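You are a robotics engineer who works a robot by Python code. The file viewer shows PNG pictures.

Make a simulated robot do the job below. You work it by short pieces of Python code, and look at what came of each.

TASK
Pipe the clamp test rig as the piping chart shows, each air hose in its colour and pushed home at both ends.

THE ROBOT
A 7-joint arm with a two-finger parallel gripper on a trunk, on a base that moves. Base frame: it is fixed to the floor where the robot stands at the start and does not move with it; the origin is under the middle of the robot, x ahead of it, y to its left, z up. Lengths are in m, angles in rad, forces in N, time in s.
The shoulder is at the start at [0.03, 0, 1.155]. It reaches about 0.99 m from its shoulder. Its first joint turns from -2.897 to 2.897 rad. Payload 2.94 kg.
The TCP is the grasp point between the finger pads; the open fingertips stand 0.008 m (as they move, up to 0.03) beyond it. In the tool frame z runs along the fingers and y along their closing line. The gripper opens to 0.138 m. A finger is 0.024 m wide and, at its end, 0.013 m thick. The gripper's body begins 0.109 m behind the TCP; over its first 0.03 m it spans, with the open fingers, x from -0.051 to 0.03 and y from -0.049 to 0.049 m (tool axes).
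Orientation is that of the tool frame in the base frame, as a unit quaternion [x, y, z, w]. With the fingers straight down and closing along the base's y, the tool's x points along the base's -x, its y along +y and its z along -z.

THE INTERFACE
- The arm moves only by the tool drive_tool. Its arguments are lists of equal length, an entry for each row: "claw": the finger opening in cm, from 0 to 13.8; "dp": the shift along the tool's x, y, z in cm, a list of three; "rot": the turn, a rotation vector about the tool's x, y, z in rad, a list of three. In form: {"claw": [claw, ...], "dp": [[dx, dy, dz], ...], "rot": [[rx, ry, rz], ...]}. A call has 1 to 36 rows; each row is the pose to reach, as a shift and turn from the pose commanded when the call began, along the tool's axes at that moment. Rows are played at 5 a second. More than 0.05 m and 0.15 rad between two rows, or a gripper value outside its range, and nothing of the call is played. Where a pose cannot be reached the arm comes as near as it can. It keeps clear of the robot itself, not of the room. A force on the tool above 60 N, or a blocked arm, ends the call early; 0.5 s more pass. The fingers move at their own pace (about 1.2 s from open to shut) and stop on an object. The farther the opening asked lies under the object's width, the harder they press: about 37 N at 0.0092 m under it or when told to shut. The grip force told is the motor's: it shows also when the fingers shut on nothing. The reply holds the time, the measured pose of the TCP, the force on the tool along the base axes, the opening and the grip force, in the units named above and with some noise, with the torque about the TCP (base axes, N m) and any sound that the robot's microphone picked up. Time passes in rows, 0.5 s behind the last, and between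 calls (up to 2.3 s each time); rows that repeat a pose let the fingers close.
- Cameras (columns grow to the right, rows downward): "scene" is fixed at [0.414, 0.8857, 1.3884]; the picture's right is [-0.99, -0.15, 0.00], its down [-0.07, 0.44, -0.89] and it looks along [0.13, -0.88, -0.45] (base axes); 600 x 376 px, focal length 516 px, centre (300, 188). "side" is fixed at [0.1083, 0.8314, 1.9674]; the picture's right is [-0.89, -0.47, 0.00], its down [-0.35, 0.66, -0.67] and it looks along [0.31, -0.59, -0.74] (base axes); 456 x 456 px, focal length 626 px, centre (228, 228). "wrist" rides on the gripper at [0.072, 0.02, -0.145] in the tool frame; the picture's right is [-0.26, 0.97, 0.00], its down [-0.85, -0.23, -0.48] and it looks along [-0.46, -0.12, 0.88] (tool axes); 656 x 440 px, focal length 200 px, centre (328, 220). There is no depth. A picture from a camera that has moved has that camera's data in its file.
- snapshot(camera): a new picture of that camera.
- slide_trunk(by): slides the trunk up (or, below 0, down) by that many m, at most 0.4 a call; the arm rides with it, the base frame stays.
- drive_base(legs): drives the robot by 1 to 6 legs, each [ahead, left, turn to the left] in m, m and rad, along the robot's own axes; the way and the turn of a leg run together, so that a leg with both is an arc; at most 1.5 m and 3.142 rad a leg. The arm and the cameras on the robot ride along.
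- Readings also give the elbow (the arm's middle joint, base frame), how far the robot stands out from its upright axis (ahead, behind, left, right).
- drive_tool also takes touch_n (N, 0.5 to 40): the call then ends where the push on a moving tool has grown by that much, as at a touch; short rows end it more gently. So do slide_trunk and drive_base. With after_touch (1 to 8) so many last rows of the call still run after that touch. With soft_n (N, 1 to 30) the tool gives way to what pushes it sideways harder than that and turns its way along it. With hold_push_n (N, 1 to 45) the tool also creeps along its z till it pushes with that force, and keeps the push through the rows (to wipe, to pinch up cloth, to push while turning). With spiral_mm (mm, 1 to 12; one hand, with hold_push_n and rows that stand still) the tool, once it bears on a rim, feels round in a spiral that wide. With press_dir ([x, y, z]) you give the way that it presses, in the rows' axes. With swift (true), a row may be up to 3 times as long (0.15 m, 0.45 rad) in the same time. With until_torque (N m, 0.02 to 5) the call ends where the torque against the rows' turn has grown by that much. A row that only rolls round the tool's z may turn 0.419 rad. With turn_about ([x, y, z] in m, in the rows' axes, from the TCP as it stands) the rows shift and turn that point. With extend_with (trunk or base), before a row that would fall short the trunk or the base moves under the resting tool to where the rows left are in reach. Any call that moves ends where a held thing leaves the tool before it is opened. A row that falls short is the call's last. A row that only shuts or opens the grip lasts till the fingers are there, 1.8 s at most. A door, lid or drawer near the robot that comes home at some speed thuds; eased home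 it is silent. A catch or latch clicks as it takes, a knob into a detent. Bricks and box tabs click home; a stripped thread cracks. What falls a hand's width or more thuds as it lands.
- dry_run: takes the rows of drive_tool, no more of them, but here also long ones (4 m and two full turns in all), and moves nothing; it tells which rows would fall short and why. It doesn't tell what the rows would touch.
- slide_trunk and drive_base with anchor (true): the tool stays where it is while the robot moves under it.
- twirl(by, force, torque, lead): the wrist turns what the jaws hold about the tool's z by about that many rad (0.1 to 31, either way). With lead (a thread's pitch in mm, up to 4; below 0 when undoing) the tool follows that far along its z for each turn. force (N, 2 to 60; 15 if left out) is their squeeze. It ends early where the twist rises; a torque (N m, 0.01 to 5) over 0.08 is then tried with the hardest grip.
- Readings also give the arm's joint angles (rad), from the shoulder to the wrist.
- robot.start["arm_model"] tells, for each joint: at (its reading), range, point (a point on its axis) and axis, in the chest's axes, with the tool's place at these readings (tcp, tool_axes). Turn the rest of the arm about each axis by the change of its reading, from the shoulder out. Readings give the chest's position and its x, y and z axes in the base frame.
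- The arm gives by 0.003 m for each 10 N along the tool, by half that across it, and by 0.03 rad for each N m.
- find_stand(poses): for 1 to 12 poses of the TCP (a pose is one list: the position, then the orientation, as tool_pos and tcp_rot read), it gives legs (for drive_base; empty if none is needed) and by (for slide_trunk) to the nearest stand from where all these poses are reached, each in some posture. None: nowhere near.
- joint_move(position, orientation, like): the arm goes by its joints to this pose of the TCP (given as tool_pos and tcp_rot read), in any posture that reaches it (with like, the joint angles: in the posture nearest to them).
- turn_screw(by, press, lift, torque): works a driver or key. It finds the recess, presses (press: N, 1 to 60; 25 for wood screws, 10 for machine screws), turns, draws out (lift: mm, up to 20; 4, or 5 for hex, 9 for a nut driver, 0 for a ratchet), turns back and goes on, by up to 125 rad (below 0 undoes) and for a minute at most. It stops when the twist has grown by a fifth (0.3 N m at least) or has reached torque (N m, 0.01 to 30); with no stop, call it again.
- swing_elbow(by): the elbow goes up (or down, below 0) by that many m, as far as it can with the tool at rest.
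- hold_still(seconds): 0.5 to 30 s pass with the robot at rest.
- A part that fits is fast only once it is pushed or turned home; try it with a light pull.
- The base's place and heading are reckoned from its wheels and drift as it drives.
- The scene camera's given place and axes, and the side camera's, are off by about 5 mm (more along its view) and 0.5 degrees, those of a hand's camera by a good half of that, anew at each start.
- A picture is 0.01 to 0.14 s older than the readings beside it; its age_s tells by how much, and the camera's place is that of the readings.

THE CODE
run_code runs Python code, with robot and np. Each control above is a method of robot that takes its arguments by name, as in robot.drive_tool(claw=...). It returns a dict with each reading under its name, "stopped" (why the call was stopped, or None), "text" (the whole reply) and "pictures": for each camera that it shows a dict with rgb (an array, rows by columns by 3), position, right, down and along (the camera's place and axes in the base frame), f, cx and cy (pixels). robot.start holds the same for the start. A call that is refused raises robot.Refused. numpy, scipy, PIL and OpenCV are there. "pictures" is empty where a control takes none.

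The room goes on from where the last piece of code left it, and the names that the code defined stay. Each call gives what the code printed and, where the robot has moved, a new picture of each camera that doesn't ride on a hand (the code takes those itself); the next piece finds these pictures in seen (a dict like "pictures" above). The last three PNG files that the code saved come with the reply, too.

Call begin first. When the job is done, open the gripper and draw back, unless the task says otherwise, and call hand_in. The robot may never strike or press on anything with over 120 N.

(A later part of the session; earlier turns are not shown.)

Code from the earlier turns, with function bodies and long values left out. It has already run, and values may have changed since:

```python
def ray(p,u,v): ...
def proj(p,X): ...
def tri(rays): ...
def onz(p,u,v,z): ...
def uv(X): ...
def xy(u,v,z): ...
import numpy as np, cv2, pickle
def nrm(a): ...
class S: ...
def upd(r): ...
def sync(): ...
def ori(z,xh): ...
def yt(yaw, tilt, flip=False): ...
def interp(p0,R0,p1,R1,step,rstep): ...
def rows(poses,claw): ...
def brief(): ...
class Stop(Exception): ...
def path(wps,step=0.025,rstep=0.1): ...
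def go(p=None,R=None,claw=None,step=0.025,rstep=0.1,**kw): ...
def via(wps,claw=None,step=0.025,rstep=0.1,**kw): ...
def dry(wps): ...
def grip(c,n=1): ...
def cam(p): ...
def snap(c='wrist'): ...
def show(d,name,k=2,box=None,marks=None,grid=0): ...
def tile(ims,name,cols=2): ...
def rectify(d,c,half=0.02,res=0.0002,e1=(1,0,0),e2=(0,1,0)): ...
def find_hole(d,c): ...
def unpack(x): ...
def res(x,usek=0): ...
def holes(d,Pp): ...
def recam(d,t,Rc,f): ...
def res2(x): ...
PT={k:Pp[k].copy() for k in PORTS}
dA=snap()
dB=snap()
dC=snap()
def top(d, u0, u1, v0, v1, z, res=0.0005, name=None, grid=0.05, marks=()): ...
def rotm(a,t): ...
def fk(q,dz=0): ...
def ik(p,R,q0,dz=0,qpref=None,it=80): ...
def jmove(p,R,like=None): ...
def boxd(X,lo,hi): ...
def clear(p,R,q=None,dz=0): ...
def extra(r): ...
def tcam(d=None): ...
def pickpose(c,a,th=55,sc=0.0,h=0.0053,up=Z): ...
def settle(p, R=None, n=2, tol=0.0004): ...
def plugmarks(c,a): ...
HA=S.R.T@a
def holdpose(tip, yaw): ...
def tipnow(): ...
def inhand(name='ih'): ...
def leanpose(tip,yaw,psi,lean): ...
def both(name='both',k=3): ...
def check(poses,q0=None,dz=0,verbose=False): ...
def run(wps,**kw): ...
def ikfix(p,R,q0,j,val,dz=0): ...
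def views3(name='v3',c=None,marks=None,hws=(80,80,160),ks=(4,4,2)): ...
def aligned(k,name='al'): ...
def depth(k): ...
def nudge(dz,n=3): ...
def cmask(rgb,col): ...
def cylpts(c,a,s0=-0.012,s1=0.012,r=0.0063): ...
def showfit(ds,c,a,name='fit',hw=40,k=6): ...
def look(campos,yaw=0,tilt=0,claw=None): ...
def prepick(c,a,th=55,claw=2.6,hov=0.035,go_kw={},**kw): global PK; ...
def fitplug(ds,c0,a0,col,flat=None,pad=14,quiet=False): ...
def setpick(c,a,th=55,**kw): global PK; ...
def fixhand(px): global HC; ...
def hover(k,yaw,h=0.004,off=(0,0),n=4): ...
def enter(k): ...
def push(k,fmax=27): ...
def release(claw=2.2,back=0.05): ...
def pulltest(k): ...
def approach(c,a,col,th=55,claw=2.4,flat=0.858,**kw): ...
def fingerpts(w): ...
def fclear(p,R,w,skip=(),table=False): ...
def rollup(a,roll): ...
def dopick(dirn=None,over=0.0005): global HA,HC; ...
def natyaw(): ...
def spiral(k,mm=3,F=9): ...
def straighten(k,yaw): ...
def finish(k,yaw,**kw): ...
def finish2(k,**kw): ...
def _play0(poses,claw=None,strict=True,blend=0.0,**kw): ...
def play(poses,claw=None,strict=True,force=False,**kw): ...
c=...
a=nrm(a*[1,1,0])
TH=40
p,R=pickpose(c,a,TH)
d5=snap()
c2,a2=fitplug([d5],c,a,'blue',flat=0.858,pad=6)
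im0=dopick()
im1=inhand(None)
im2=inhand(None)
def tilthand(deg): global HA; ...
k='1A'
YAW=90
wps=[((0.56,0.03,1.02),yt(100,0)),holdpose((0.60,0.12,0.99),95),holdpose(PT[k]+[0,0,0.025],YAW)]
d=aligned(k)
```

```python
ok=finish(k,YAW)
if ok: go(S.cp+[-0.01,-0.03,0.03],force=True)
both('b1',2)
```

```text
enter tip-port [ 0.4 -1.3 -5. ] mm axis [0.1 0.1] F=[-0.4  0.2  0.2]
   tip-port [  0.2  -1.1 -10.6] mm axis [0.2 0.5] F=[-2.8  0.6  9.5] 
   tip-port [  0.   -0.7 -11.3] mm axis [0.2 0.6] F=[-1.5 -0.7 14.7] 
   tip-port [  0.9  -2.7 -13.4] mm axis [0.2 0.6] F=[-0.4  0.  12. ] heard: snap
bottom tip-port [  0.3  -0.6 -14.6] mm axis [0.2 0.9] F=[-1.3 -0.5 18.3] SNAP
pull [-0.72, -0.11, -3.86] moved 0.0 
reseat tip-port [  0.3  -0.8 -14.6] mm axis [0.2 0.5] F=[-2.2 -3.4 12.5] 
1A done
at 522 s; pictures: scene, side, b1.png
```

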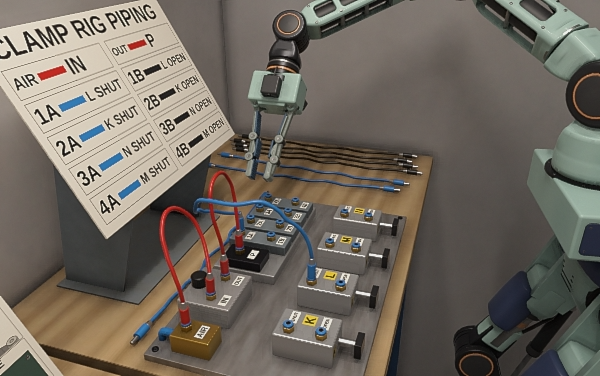

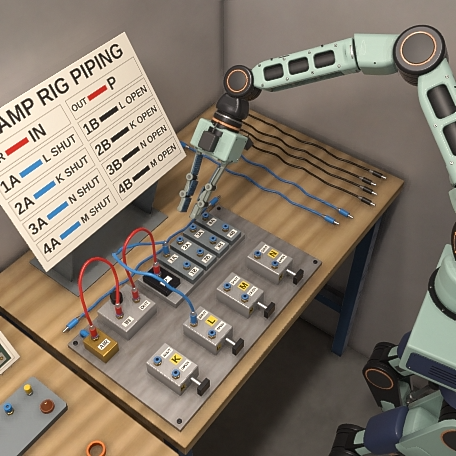

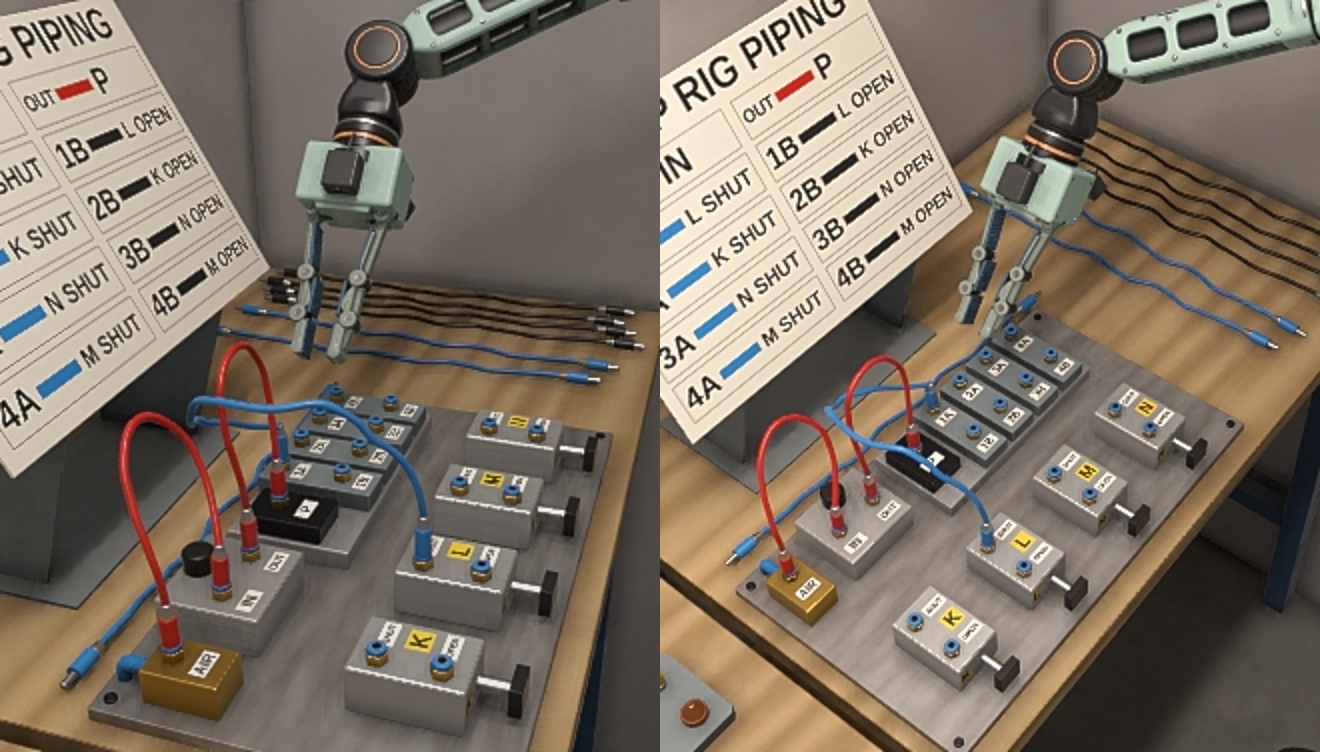

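```python
def cmask(rgb,col):
    f=rgb.astype(float);r,g,b=f[...,0],f[...,1],f[...,2];s=r+g+b+20
    if col=='red': m=((r-g)/s-0.20)/0.12
    elif col=='blue': m=((b-r)/s-0.15)/0.16
    else: m=np.minimum((95-np.maximum(r,np.maximum(g,b)))/30,np.minimum((0.075-(r-b)/s)/0.05,(0.06-(b-r)/s)/0.05))
    return np.clip(m+0.5,0,1)
for c0 in ((0.354,-0.2405,0.858),(0.369,-0.277,0.858),(0.387,-0.304,0.858),(0.377,-0.342,0.858)): fitplug([dA,dB,dC],c0,(-1,0,0),'black',flat=0.858,pad=6)
c=np.array((0.3545,-0.2405,0.858));a=nrm((-1,0.0,0))
p,R=pickpose(c,a)
run([((0.53,0.0,1.07),yt(60,15)),((0.45,-0.13,1.03),yt(0,-15)),(p+[0,0,0.07],R)])
d=approach(c,a,'black',claw=2.4)
```

```text
fit c [ 0.3544 -0.2415  0.858 ] a [-0.9983 -0.0588  0.    ] head -176.6 dip -0.0 score [0.34 0.5  0.38]
fit c [ 0.3698 -0.2771  0.858 ] a [-0.9976 -0.0694  0.    ] head -176.0 dip -0.0 score [0.37 0.45 0.36]
fit c [ 0.3873 -0.3055  0.858 ] a [-0.9989 -0.0479  0.    ] head -177.3 dip -0.0 score [0.42 0.49 0.3 ]
fit c [ 0.3782 -0.3437  0.858 ] a [-0.9978 -0.0666  0.    ] head -176.2 dip -0.0 score [0.45 0.46 0.36]
chk {} err 0.0 minJ6 0.9 minJ2 0.43 lim 0.2 elbow v -0.18 q [ 0.72  1.05  0.26  1.26 -0.49  1.81 -0.19]
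p=[ 0.3702 -0.2402  0.949 ] w=0.0216 g=0.0 F=[ 0.2 -0.5  0.2] q=[ 0.71  1.05  0.24  1.25 -0.48  1.81 -0.19] elbow [ 0.31 -0.16  1.3 ]
p=[ 0.3677 -0.239   0.9129] w=0.0236 g=0.0 F=[-1.  -0.5  0.5] q=[ 0.71  1.12  0.25  1.23 -0.5   1.77 -0.17]
fit c [ 0.3547 -0.2408  0.858 ] a [-0.9986 -0.0536  0.    ] head -176.9 dip -0.0 score [0.44]
at 530 s; pictures: scene, side, pre.png
```

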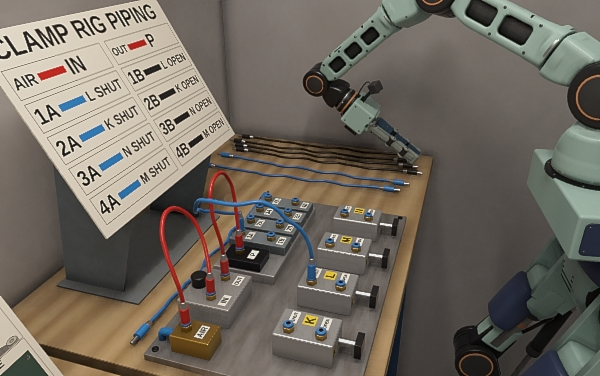

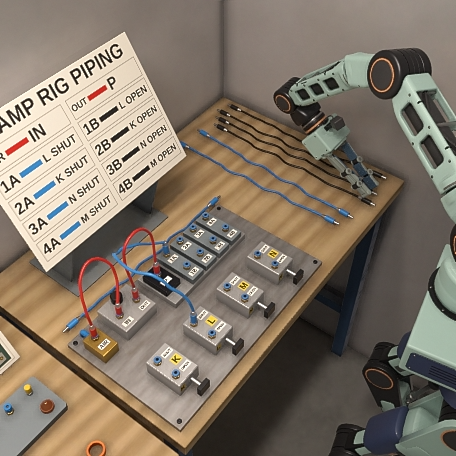

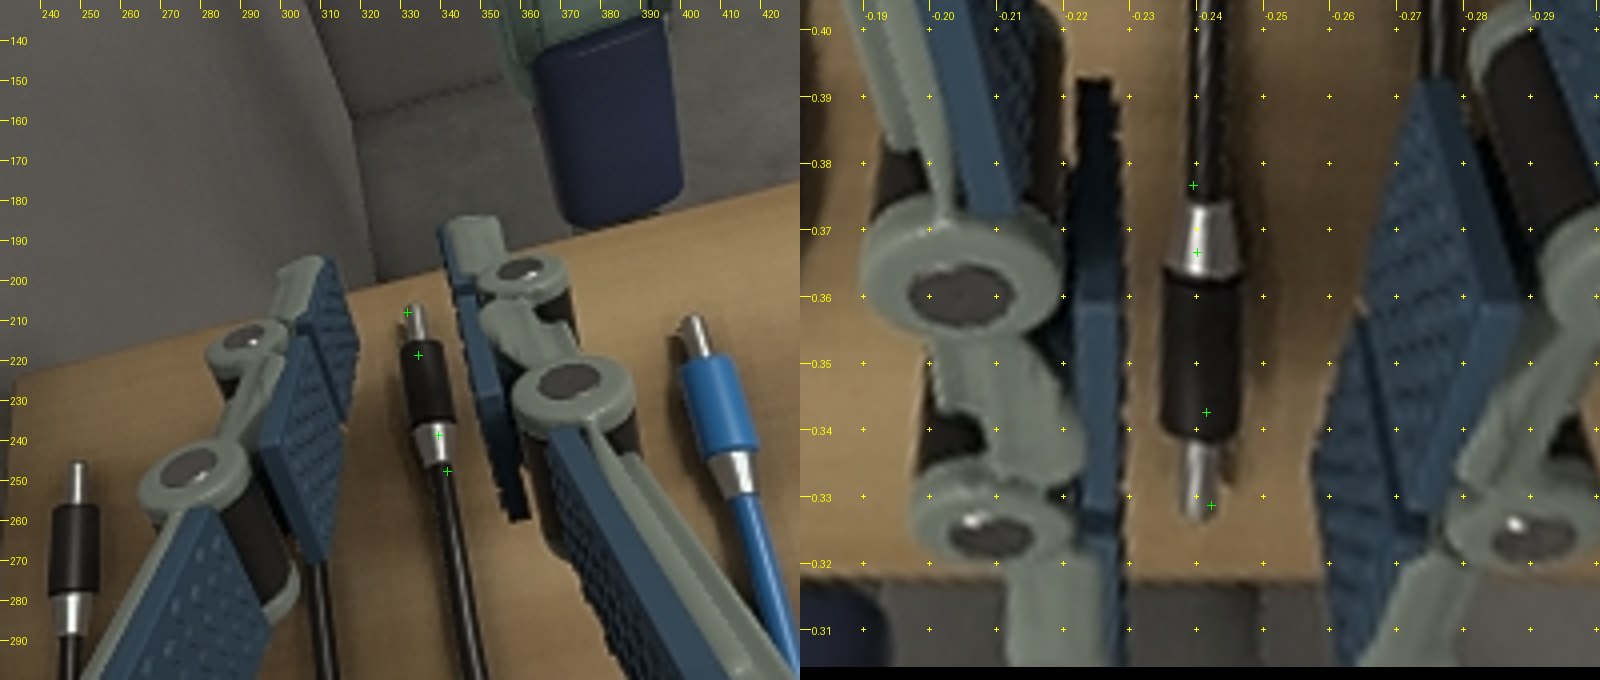

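```python
def fromends(tip,jn):
    tip=np.array(tip,float);jn=np.array(jn,float)
    if len(tip)==2: tip=np.append(tip,0.858);jn=np.append(jn,0.858)
    a=nrm(tip-jn);return (tip+jn)/2-0.002*a,a
setpick(*fromends((0.3265,-0.240),(0.3745,-0.2413)))
im0=dopick();im1=inhand(None)
go(S.cp+[0,0,0.03],step=0.01)
wps=[((0.41,-0.22,1.02),yt(180,30,True)),((0.45,-0.20,1.17),yt(0,-15)),((0.45,-0.19,1.31),yt(0,-8))]
run(wps,step=0.015,rstep=0.07);upd(robot.hold_still(seconds=1))
run([((0.44,-0.02,1.31),yt(-45,-8))],step=0.01,rstep=0.05);upd(robot.hold_still(seconds=3))
im2=inhand(None);tile([im0,im1,im2],'ih',3);ds=views3('v3',(0.56,-0.12,0.92))
```

```text
down [-0.0009 -0.0006 -0.0005]
p=[ 0.3655 -0.2417  0.8766] w=0.0134 g=36.7 F=[-0.4  0.3 -0.1] q=[ 0.72  1.18  0.23  1.2  -0.48  1.73 -0.16]
in hand [-0.0076  0.0004  0.0214] [ 0.5802 -0.0094  0.8144]
chk {} err 0.0 minJ6 1.54 minJ2 0.39 lim 0.1 elbow v -0.16 q [ 0.84  0.39  0.45  1.   -0.21  1.91 -0.3 ]
p=[ 0.4526 -0.1889  1.3093] w=0.0134 g=37.0 F=[ 0.2  0.3 -0.1] q=[ 0.82  0.4   0.44  1.   -0.22  1.92 -0.3 ] elbow [ 0.17 -0.09  1.47]
chk {} err 0.0 minJ6 1.8 minJ2 0.19 lim 0.1 elbow v -0.08 q [0.62 0.19 0.42 1.27 0.02 1.8  0.75]
p=[ 0.4381 -0.017   1.3094] w=0.0134 g=36.4 F=[-0.7  0.6 -0.2] q=[0.59 0.19 0.4  1.27 0.02 1.8  0.75] elbow [ 0.12 -0.02  1.5 ]
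at 553 s; pictures: scene, side, ih.png, v3.png
```

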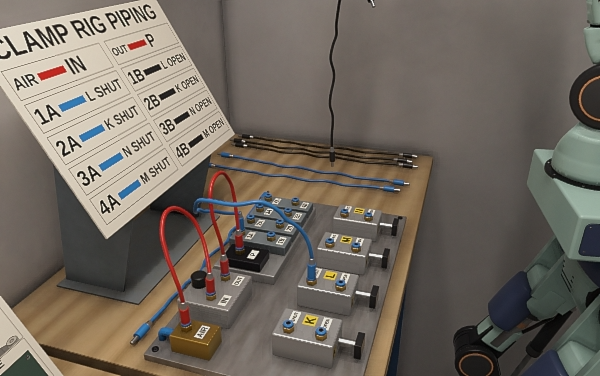

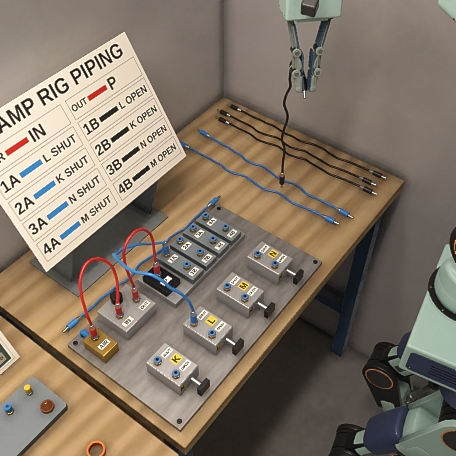

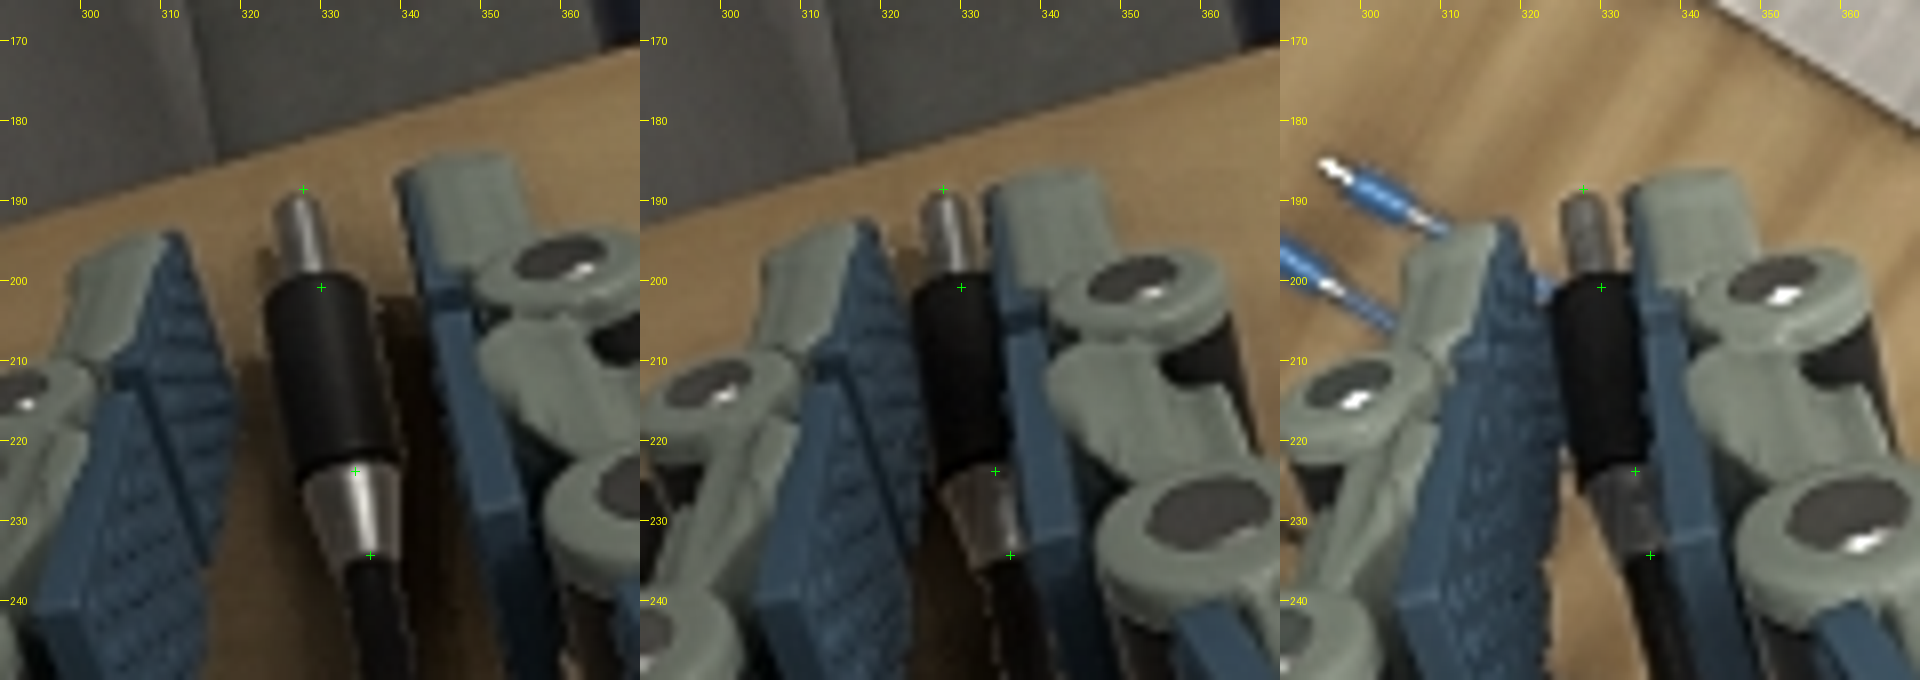

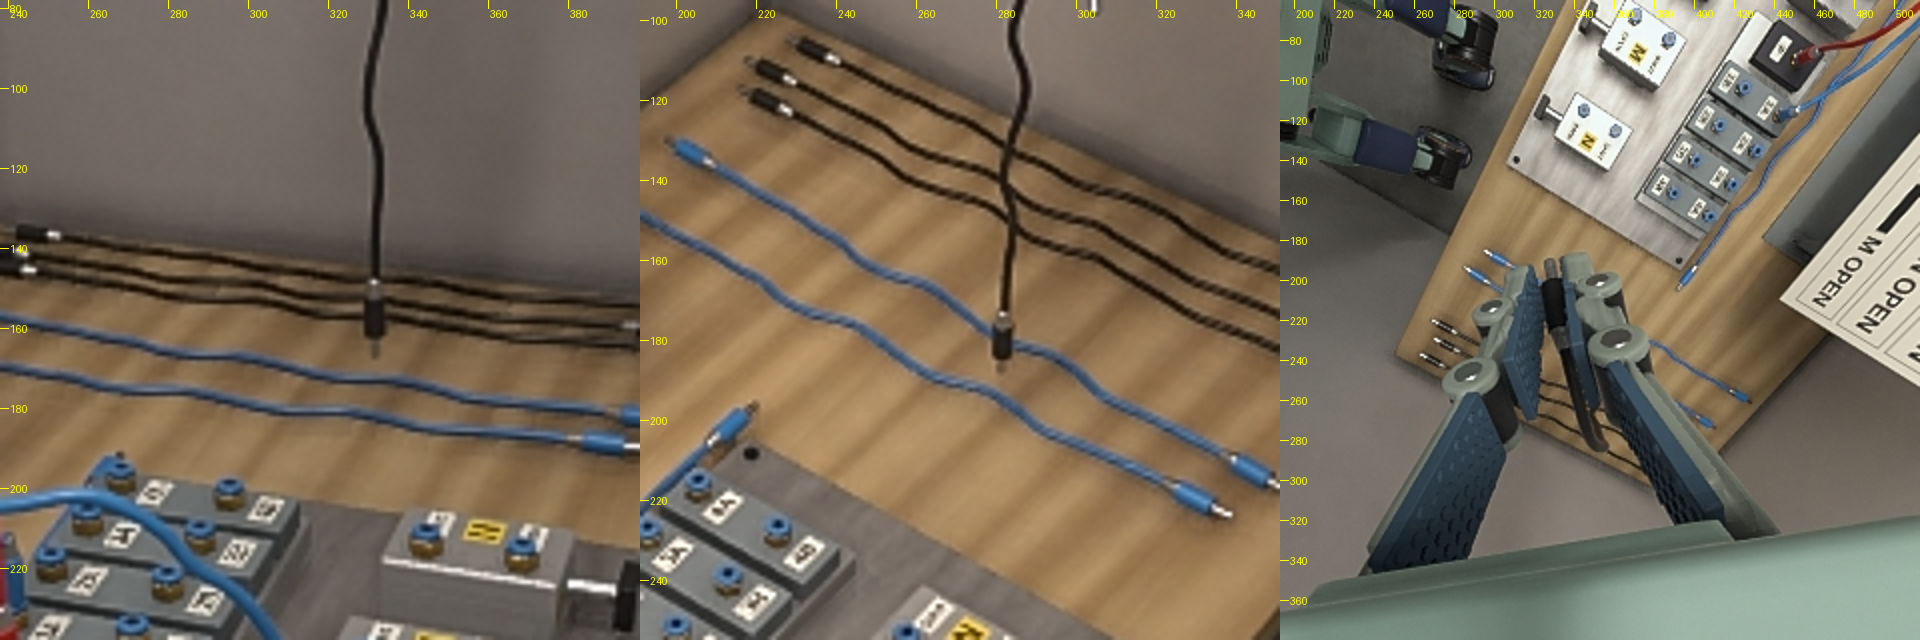

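```python
FT,e=tri([ray(ds[0],331.8,167.5),ray(ds[1],281.2,188)]);print(FT,e,FT-S.p)
fixhand((328.0,189.0))
k='LO';YAW=-40
p0=S.p+np.array((0.55,-0.105,0.85))-FT;print(p0)
wps=[(p0+[0,0,0.02],None),(p0,None),((0.44,0.06,1.23),yt(-55,0)),((0.43,0.18,1.15),yt(-60,15)),holdpose((0.405,0.30,1.0),-50),holdpose(PT[k]+[0,0,0.025],YAW)]
run(wps,step=0.012,rstep=0.06);hover(k,YAW)
d=aligned(k);both('b1',2)
```

```text
[ 0.5245 -0.1132  0.903 ] [0.00015938201399256748, 0.00015938201399262372] [ 0.086  -0.0964 -0.4068]
HC [-0.0078  0.0004  0.0213]
[ 0.464  -0.0086  1.2568]
chk {} err 0.0 minJ6 1.23 minJ2 0.08 lim 0.25 elbow v -0.03 q [-0.45  0.66  0.59  1.82 -1.03  1.23  2.45]
p=[0.386  0.3296 0.9788] w=0.0134 g=36.3 F=[-0.4 -0.2 -1.6] q=[-0.45  0.66  0.59  1.83 -1.03  1.23  2.45] elbow [0.22 0.16 1.42]
hover tip-port [ 0.3 -0.   4.7] mm axis [-0.1  0.1] F=[ 0.  -0.1 -0.1]
at 567 s; pictures: scene, side, al.png, b1.png
```

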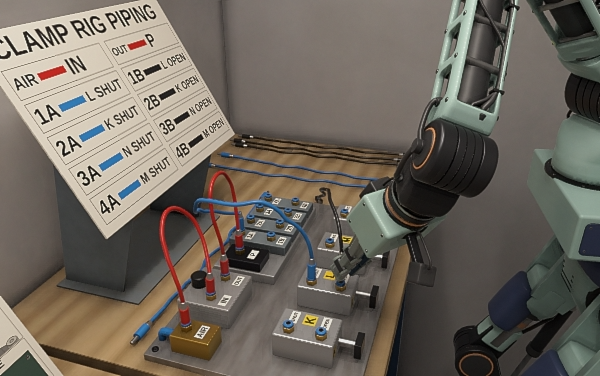

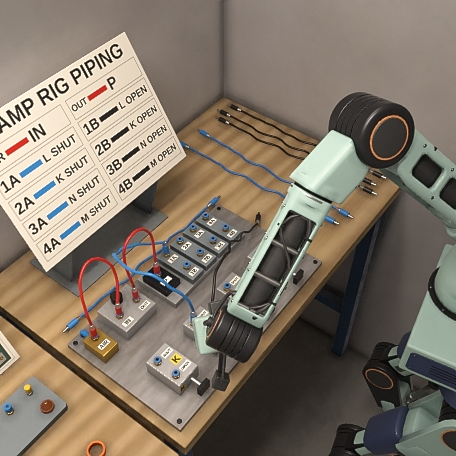

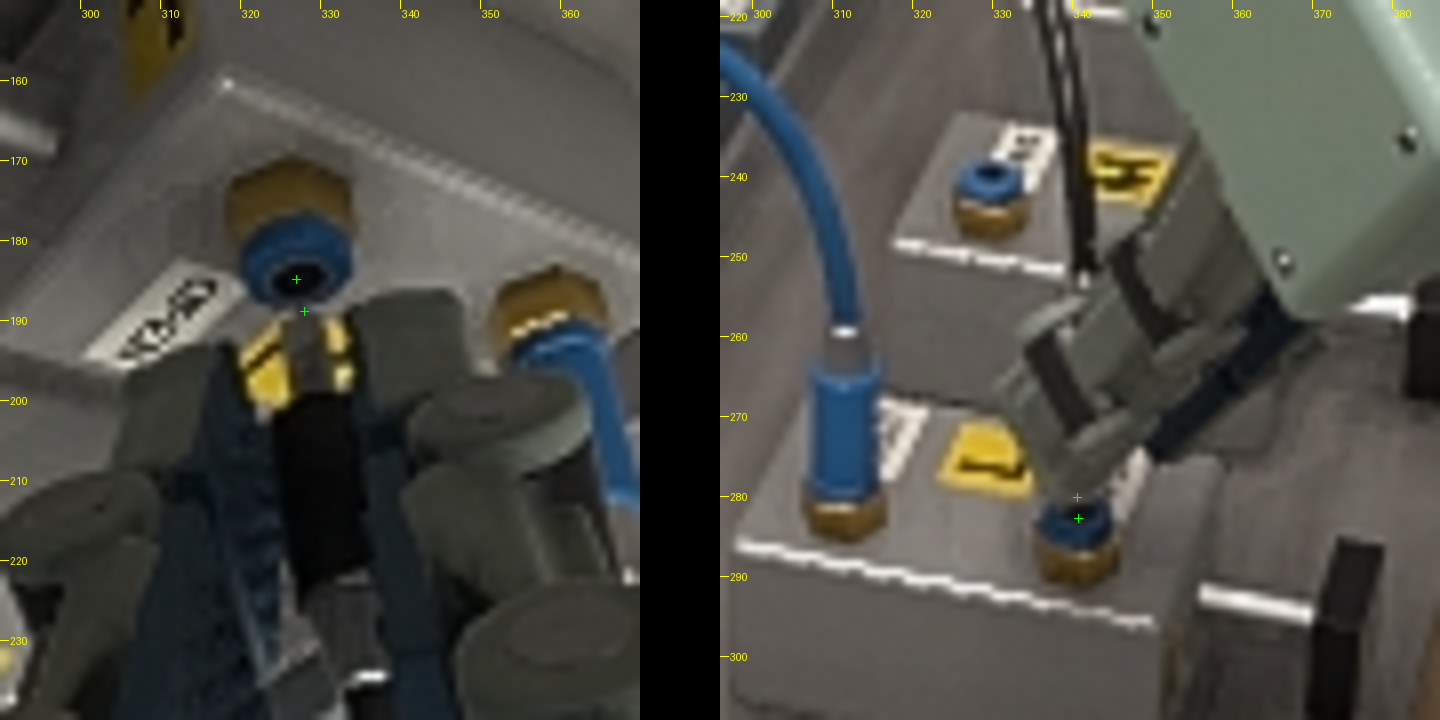

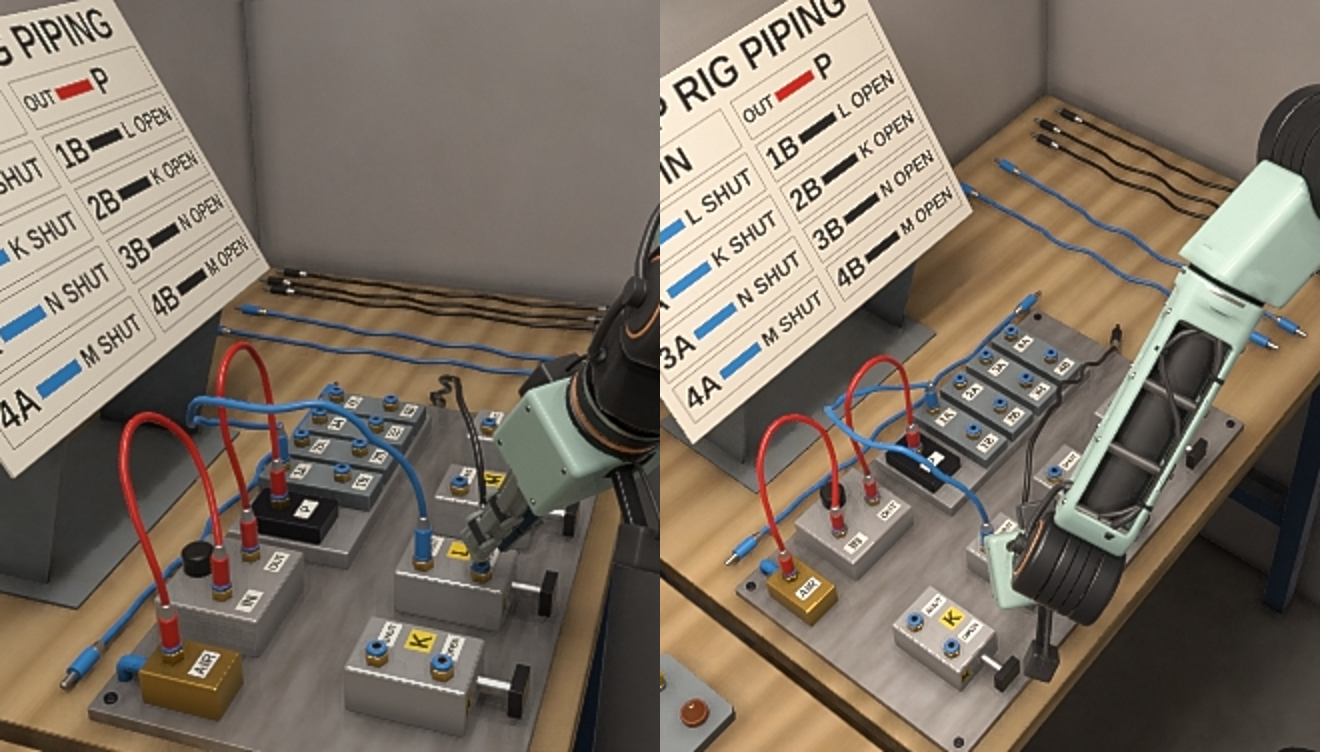

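```python
def cmask(rgb,col):
    f=rgb.astype(float);r,g,b=f[...,0],f[...,1],f[...,2];s=r+g+b+20
    if col=='red': m=((r-g)/s-0.20)/0.12
    elif col=='blue': m=((b-r)/s-0.15)/0.16
    else: m=np.minimum((62-np.maximum(r,np.maximum(g,b)))/30,(0.07-(b-r)/s)/0.05)
    return np.clip(m+0.5,0,1)
ok=finish(k,YAW)
if ok:
    run([(S.cp+[-0.01,0.0,0.06],None),((0.43,0.28,1.16),yt(-10,5))])
    d1=look((0.45,0.03,1.20),30,0);d2=look((0.52,-0.09,1.12),90,0);d3=snap('scene');d4=snap('side')
    c,a=fitplug([d1,d2,d4],(0.528,-0.028,0.86),(0.4,-0.9,-0.1),'black');showfit([d1,d2,d3,d4],c,a);both('b1',2)
```

```text
enter tip-port [-0.5 -0.2 -1.4] mm axis [-0.2  0.1] F=[ 0.2 -1.  -0.1]
ON RIM
spiral tip-port [ -0.1   2.3 -10.3] mm axis [ 0.3 -0.7] F=[-2.1 -0.7  0.2] the tool went since the first touch: [-0.0007, 0.0009, -0.0074] | stopped in row 3: it sank and bears again, or is held from two sides; the commanded pose is now the measured one stopped in row 3: it sank and bears again, or is held from two sides; the commanded pose is now the measured one
straight tip-port [ -0.    2.2 -10.3] mm axis [ 0.2 -0.2] F=[-3.8  0.5  2.1]
   tip-port [ -0.3   1.4 -13.7] mm axis [ 0.6 -0.6] F=[-4.5 -1.6 12. ] 
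   tip-port [ -0.6   0.9 -14.9] mm axis [ 0.6 -0.6] F=[-4.1 -0.9 11.9] heard: snap
bottom tip-port [ -0.2   1.4 -15.8] mm axis [ 1.1 -0.5] F=[-3.4 -0.1 19.4] SNAP
pull [-1.09, -2.37, -3.72] moved 0.1 
reseat tip-port [ -0.2   1.5 -15.8] mm axis [ 0.9 -0.3] F=[-2.8 -1.4 14.8] 
LO done
chk {} err 0.0 minJ6 1.16 minJ2 0.33 lim 0.55 elbow v 0.02 q [ 0.22  0.35  0.89  1.6  -0.36  1.28  1.07]
p=[0.4306 0.2794 1.1615] w=0.0217 g=0.1 F=[0.3 0.4 0.6] q=[ 0.23  0.36  0.91  1.59 -0.37  1.29  1.07] elbow [0.18 0.02 1.48]
fit c [ 0.5298 -0.0328  0.8595] a [ 0.5455 -0.8298 -0.1178] head -56.7 dip 6.8 score [0.8  0.63 0.54]
at 592 s; pictures: scene, side, fit.png, b1.png
```

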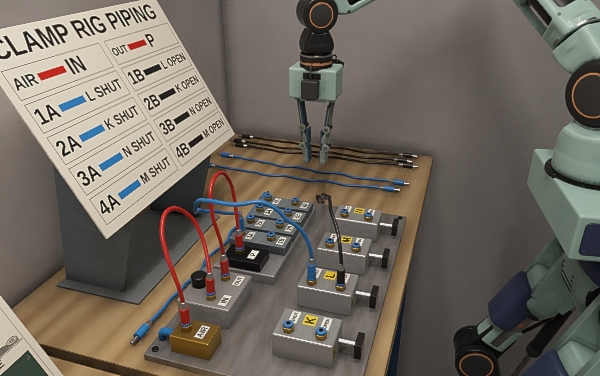

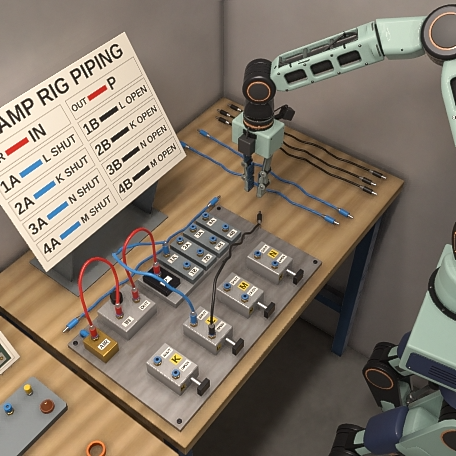

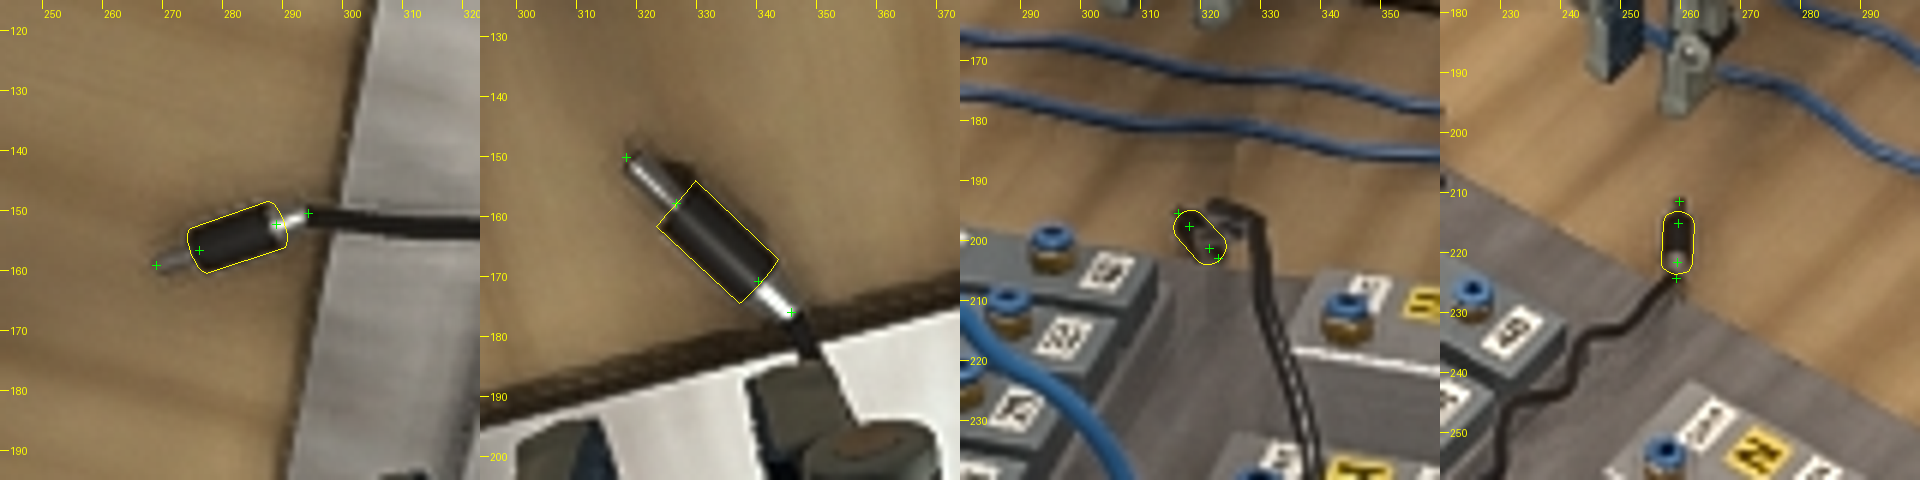

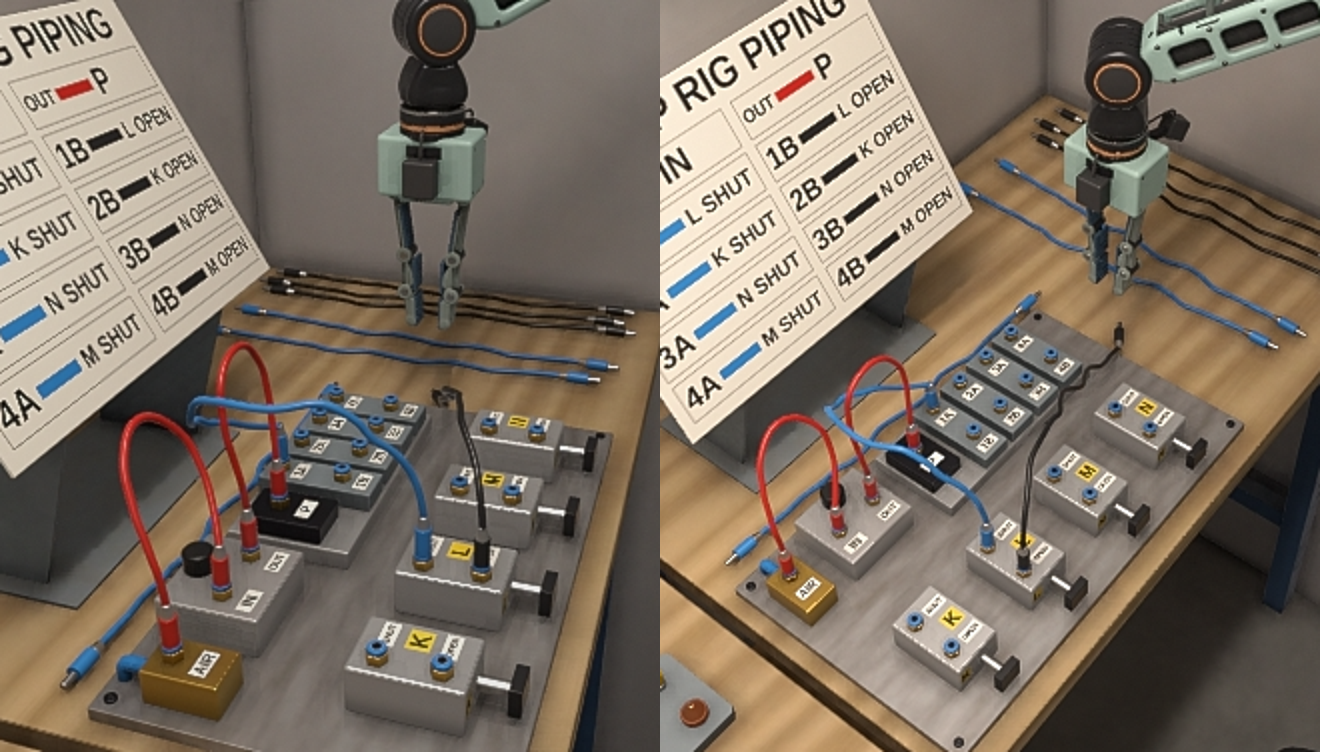

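```python
for th in (42,47,52):
    p,R=pickpose(c,a,th,sc=-0.001);print(th,fclear(p,R,0.025,table=True))
TH=47
p,R=pickpose(c,a,TH,sc=-0.001)
run([(p+[0,0,0.12],R)],claw=2.6)
go(p+[0,0,0.035],force=True,step=0.015);upd(robot.hold_still(seconds=0.5));d5=snap()
c2,a2=fitplug([d1,d2,d4,d5],c,a,'black',pad=6);showfit([d5,snap('scene'),snap('side')],c2,a2)
```

```text
42 (0.0095, 0, 0.8544)
47 (0.0087, 0, 0.8544)
52 (0.0079, 0, 0.8544)
chk {} err 0.0 minJ6 1.09 minJ2 0.6 lim 0.49 elbow v -0.15 q [ 0.6   0.6   0.88  2.08 -1.42  1.14 -0.84]
p=[ 0.5243 -0.0253  1.001 ] w=0.0257 g=0.1 F=[-0.1 -0.4  0.4] q=[ 0.6   0.6   0.88  2.08 -1.42  1.13 -0.83] elbow [ 0.24 -0.06  1.44]
fit c [ 0.5296 -0.0325  0.8598] a [ 0.5443 -0.8287 -0.13  ] head -56.7 dip 7.5 score [0.8  0.63 0.55 0.89]
at 596 s; pictures: scene, side, fit.png
```

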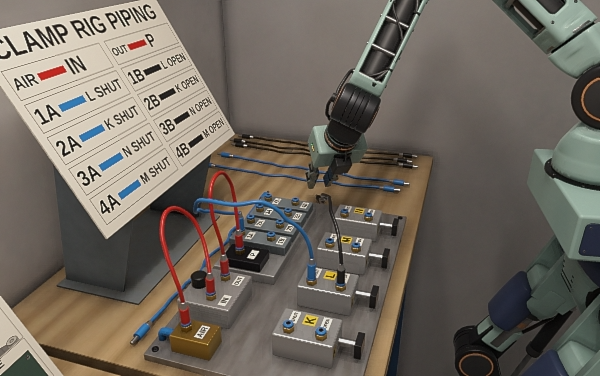

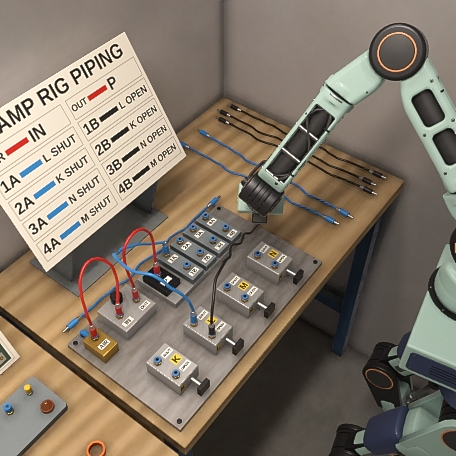

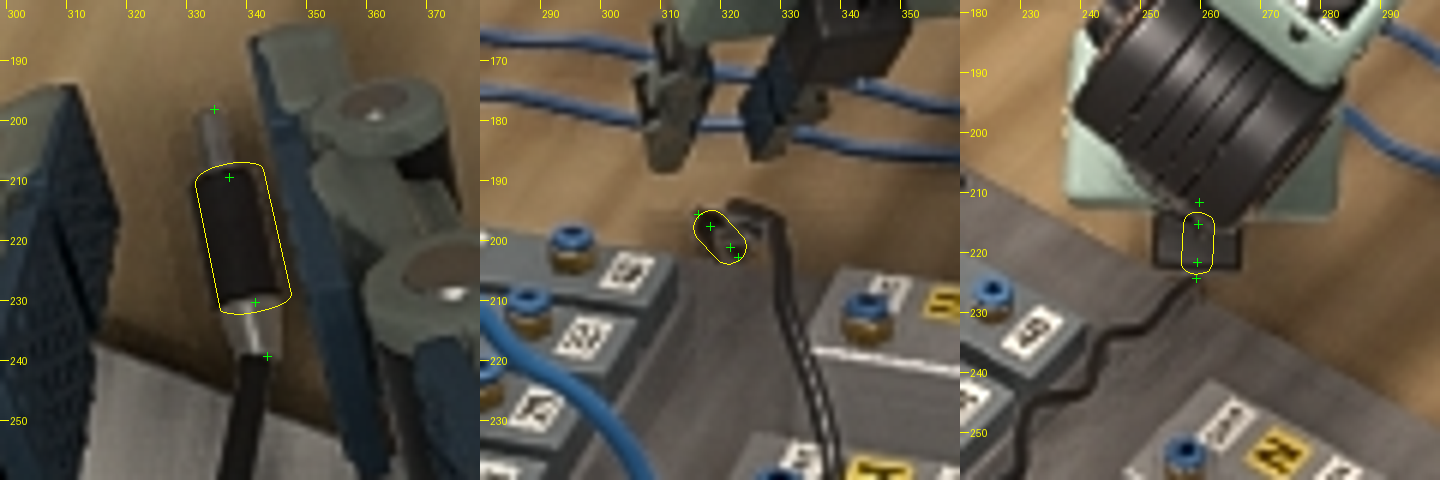

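```python
setpick(c2,a2,52,sc=-0.001,h=0.0057);go(PK[2]+[0,0,0.03],PK[3],claw=2.5,force=True)
im0=dopick();im1=inhand(None)
go(S.cp+[0,0.015,0.05],step=0.01,force=True);im2=inhand(None);tile([im0,im1,im2],'ih',3);print('natural yaw',natyaw())
k='1B';YAW=90
wps=[((0.54,0.03,1.02),yt(105,0)),holdpose((0.56,0.12,0.99),95),holdpose(PT[k]+[0,0,0.025],YAW)]
run(wps,step=0.012,rstep=0.06);hover(k,YAW)
d=aligned(k);both('b1',2)
```

```text
down [ 0.0011 -0.0004 -0.0015]
p=[ 0.5246 -0.0248  0.8799] w=0.0126 g=36.6 F=[ 0.  -0.3 -0.9] q=[ 0.43  0.91  0.69  2.08 -1.75  1.21 -0.48]
in hand [-0.0075  0.0001  0.0207] [ 0.6192 -0.0008  0.7852]
natural yaw 123.07247104312833
chk {'rig': 0.041} err 0.0 minJ6 0.81 minJ2 0.72 lim 0.51 elbow v -0.23 q [ 0.89  1.14  1.23  1.68 -0.51  0.81 -1.12]
  >> stopped in row 2: the held thing left the tool; the commanded pose is now the measured one
Traceback (most recent call last):
  File "code80", line 7, in <module>
    run(wps,step=0.012,rstep=0.06);hover(k,YAW)
    ~~~^^^^^^^^^^^^^^^^^^^^^^^^^^^
  File "code30", line 10, in run
    check(path(wps),verbose=True);r=via(wps,**kw);print(brief(),'elbow',np.round(uv(S.r['elbow']),2));return r
                                    ~~~^^^^^^^^^^
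  File "code69", line 34, in play
    r=_play0(poses[i:i+15],None,strict,blend=0.4)
  File "code69", line 16, in _play0
    if strict: raise Stop(str(r['stopped'])+' '+brief())
               ^^^^^^^^^^^^^^^^^^^^^^^^^^^^^^^^^^^^^^^^^
Stop: stopped in row 2: the held thing left the tool; the commanded pose is now the measured one p=[ 0.5235 -0.0095  0.93  ] w=0.0001 g=29.6 F=[-0.5  0.   0.9] q=[ 0.44  0.79  0.77  2.08 -1.62  1.23 -0.58]
at 604 s; pictures: scene, side, ih.png
```

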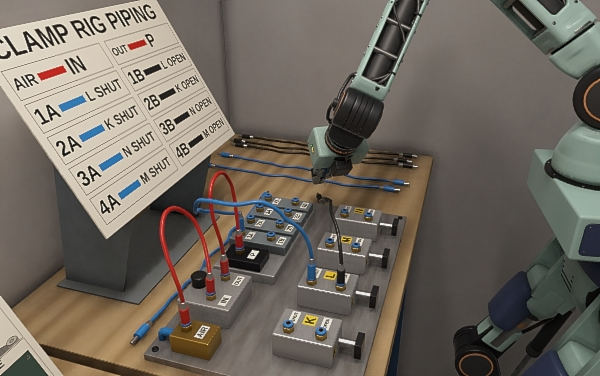

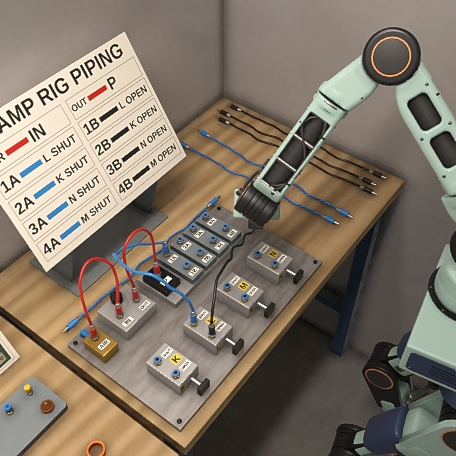

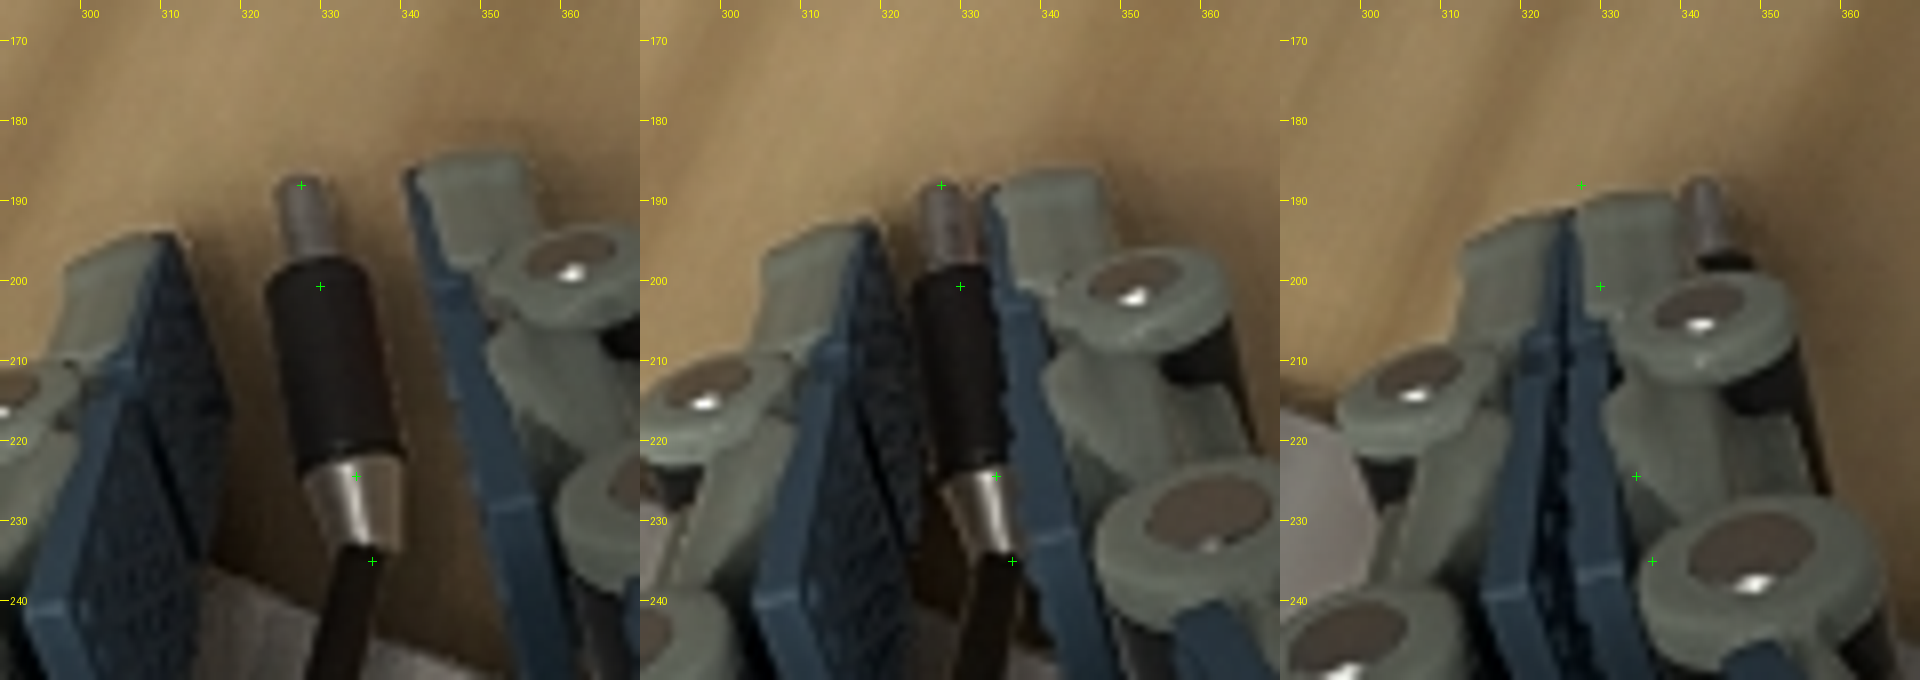

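```python
sync();go(S.cp+[0,0,0.04],claw=2.6,force=True);upd(robot.hold_still(seconds=1));d5=snap()
d1=look((0.45,0.03,1.18),30,0);d2=look((0.52,-0.09,1.12),90,0);d3=snap('scene');d4=snap('side')
c,a=fitplug([d1,d2,d4],(0.515,-0.038,0.859),(0.4,-0.9,-0.1),'black');showfit([d1,d2,d5,d4],c,a)
```

```text
fit c [ 0.5314 -0.0393  0.8574] a [ 0.4956 -0.8674 -0.0449] head -60.3 dip 2.6 score [0.78 0.6  0.56]
at 614 s; pictures: scene, side, fit.png
```

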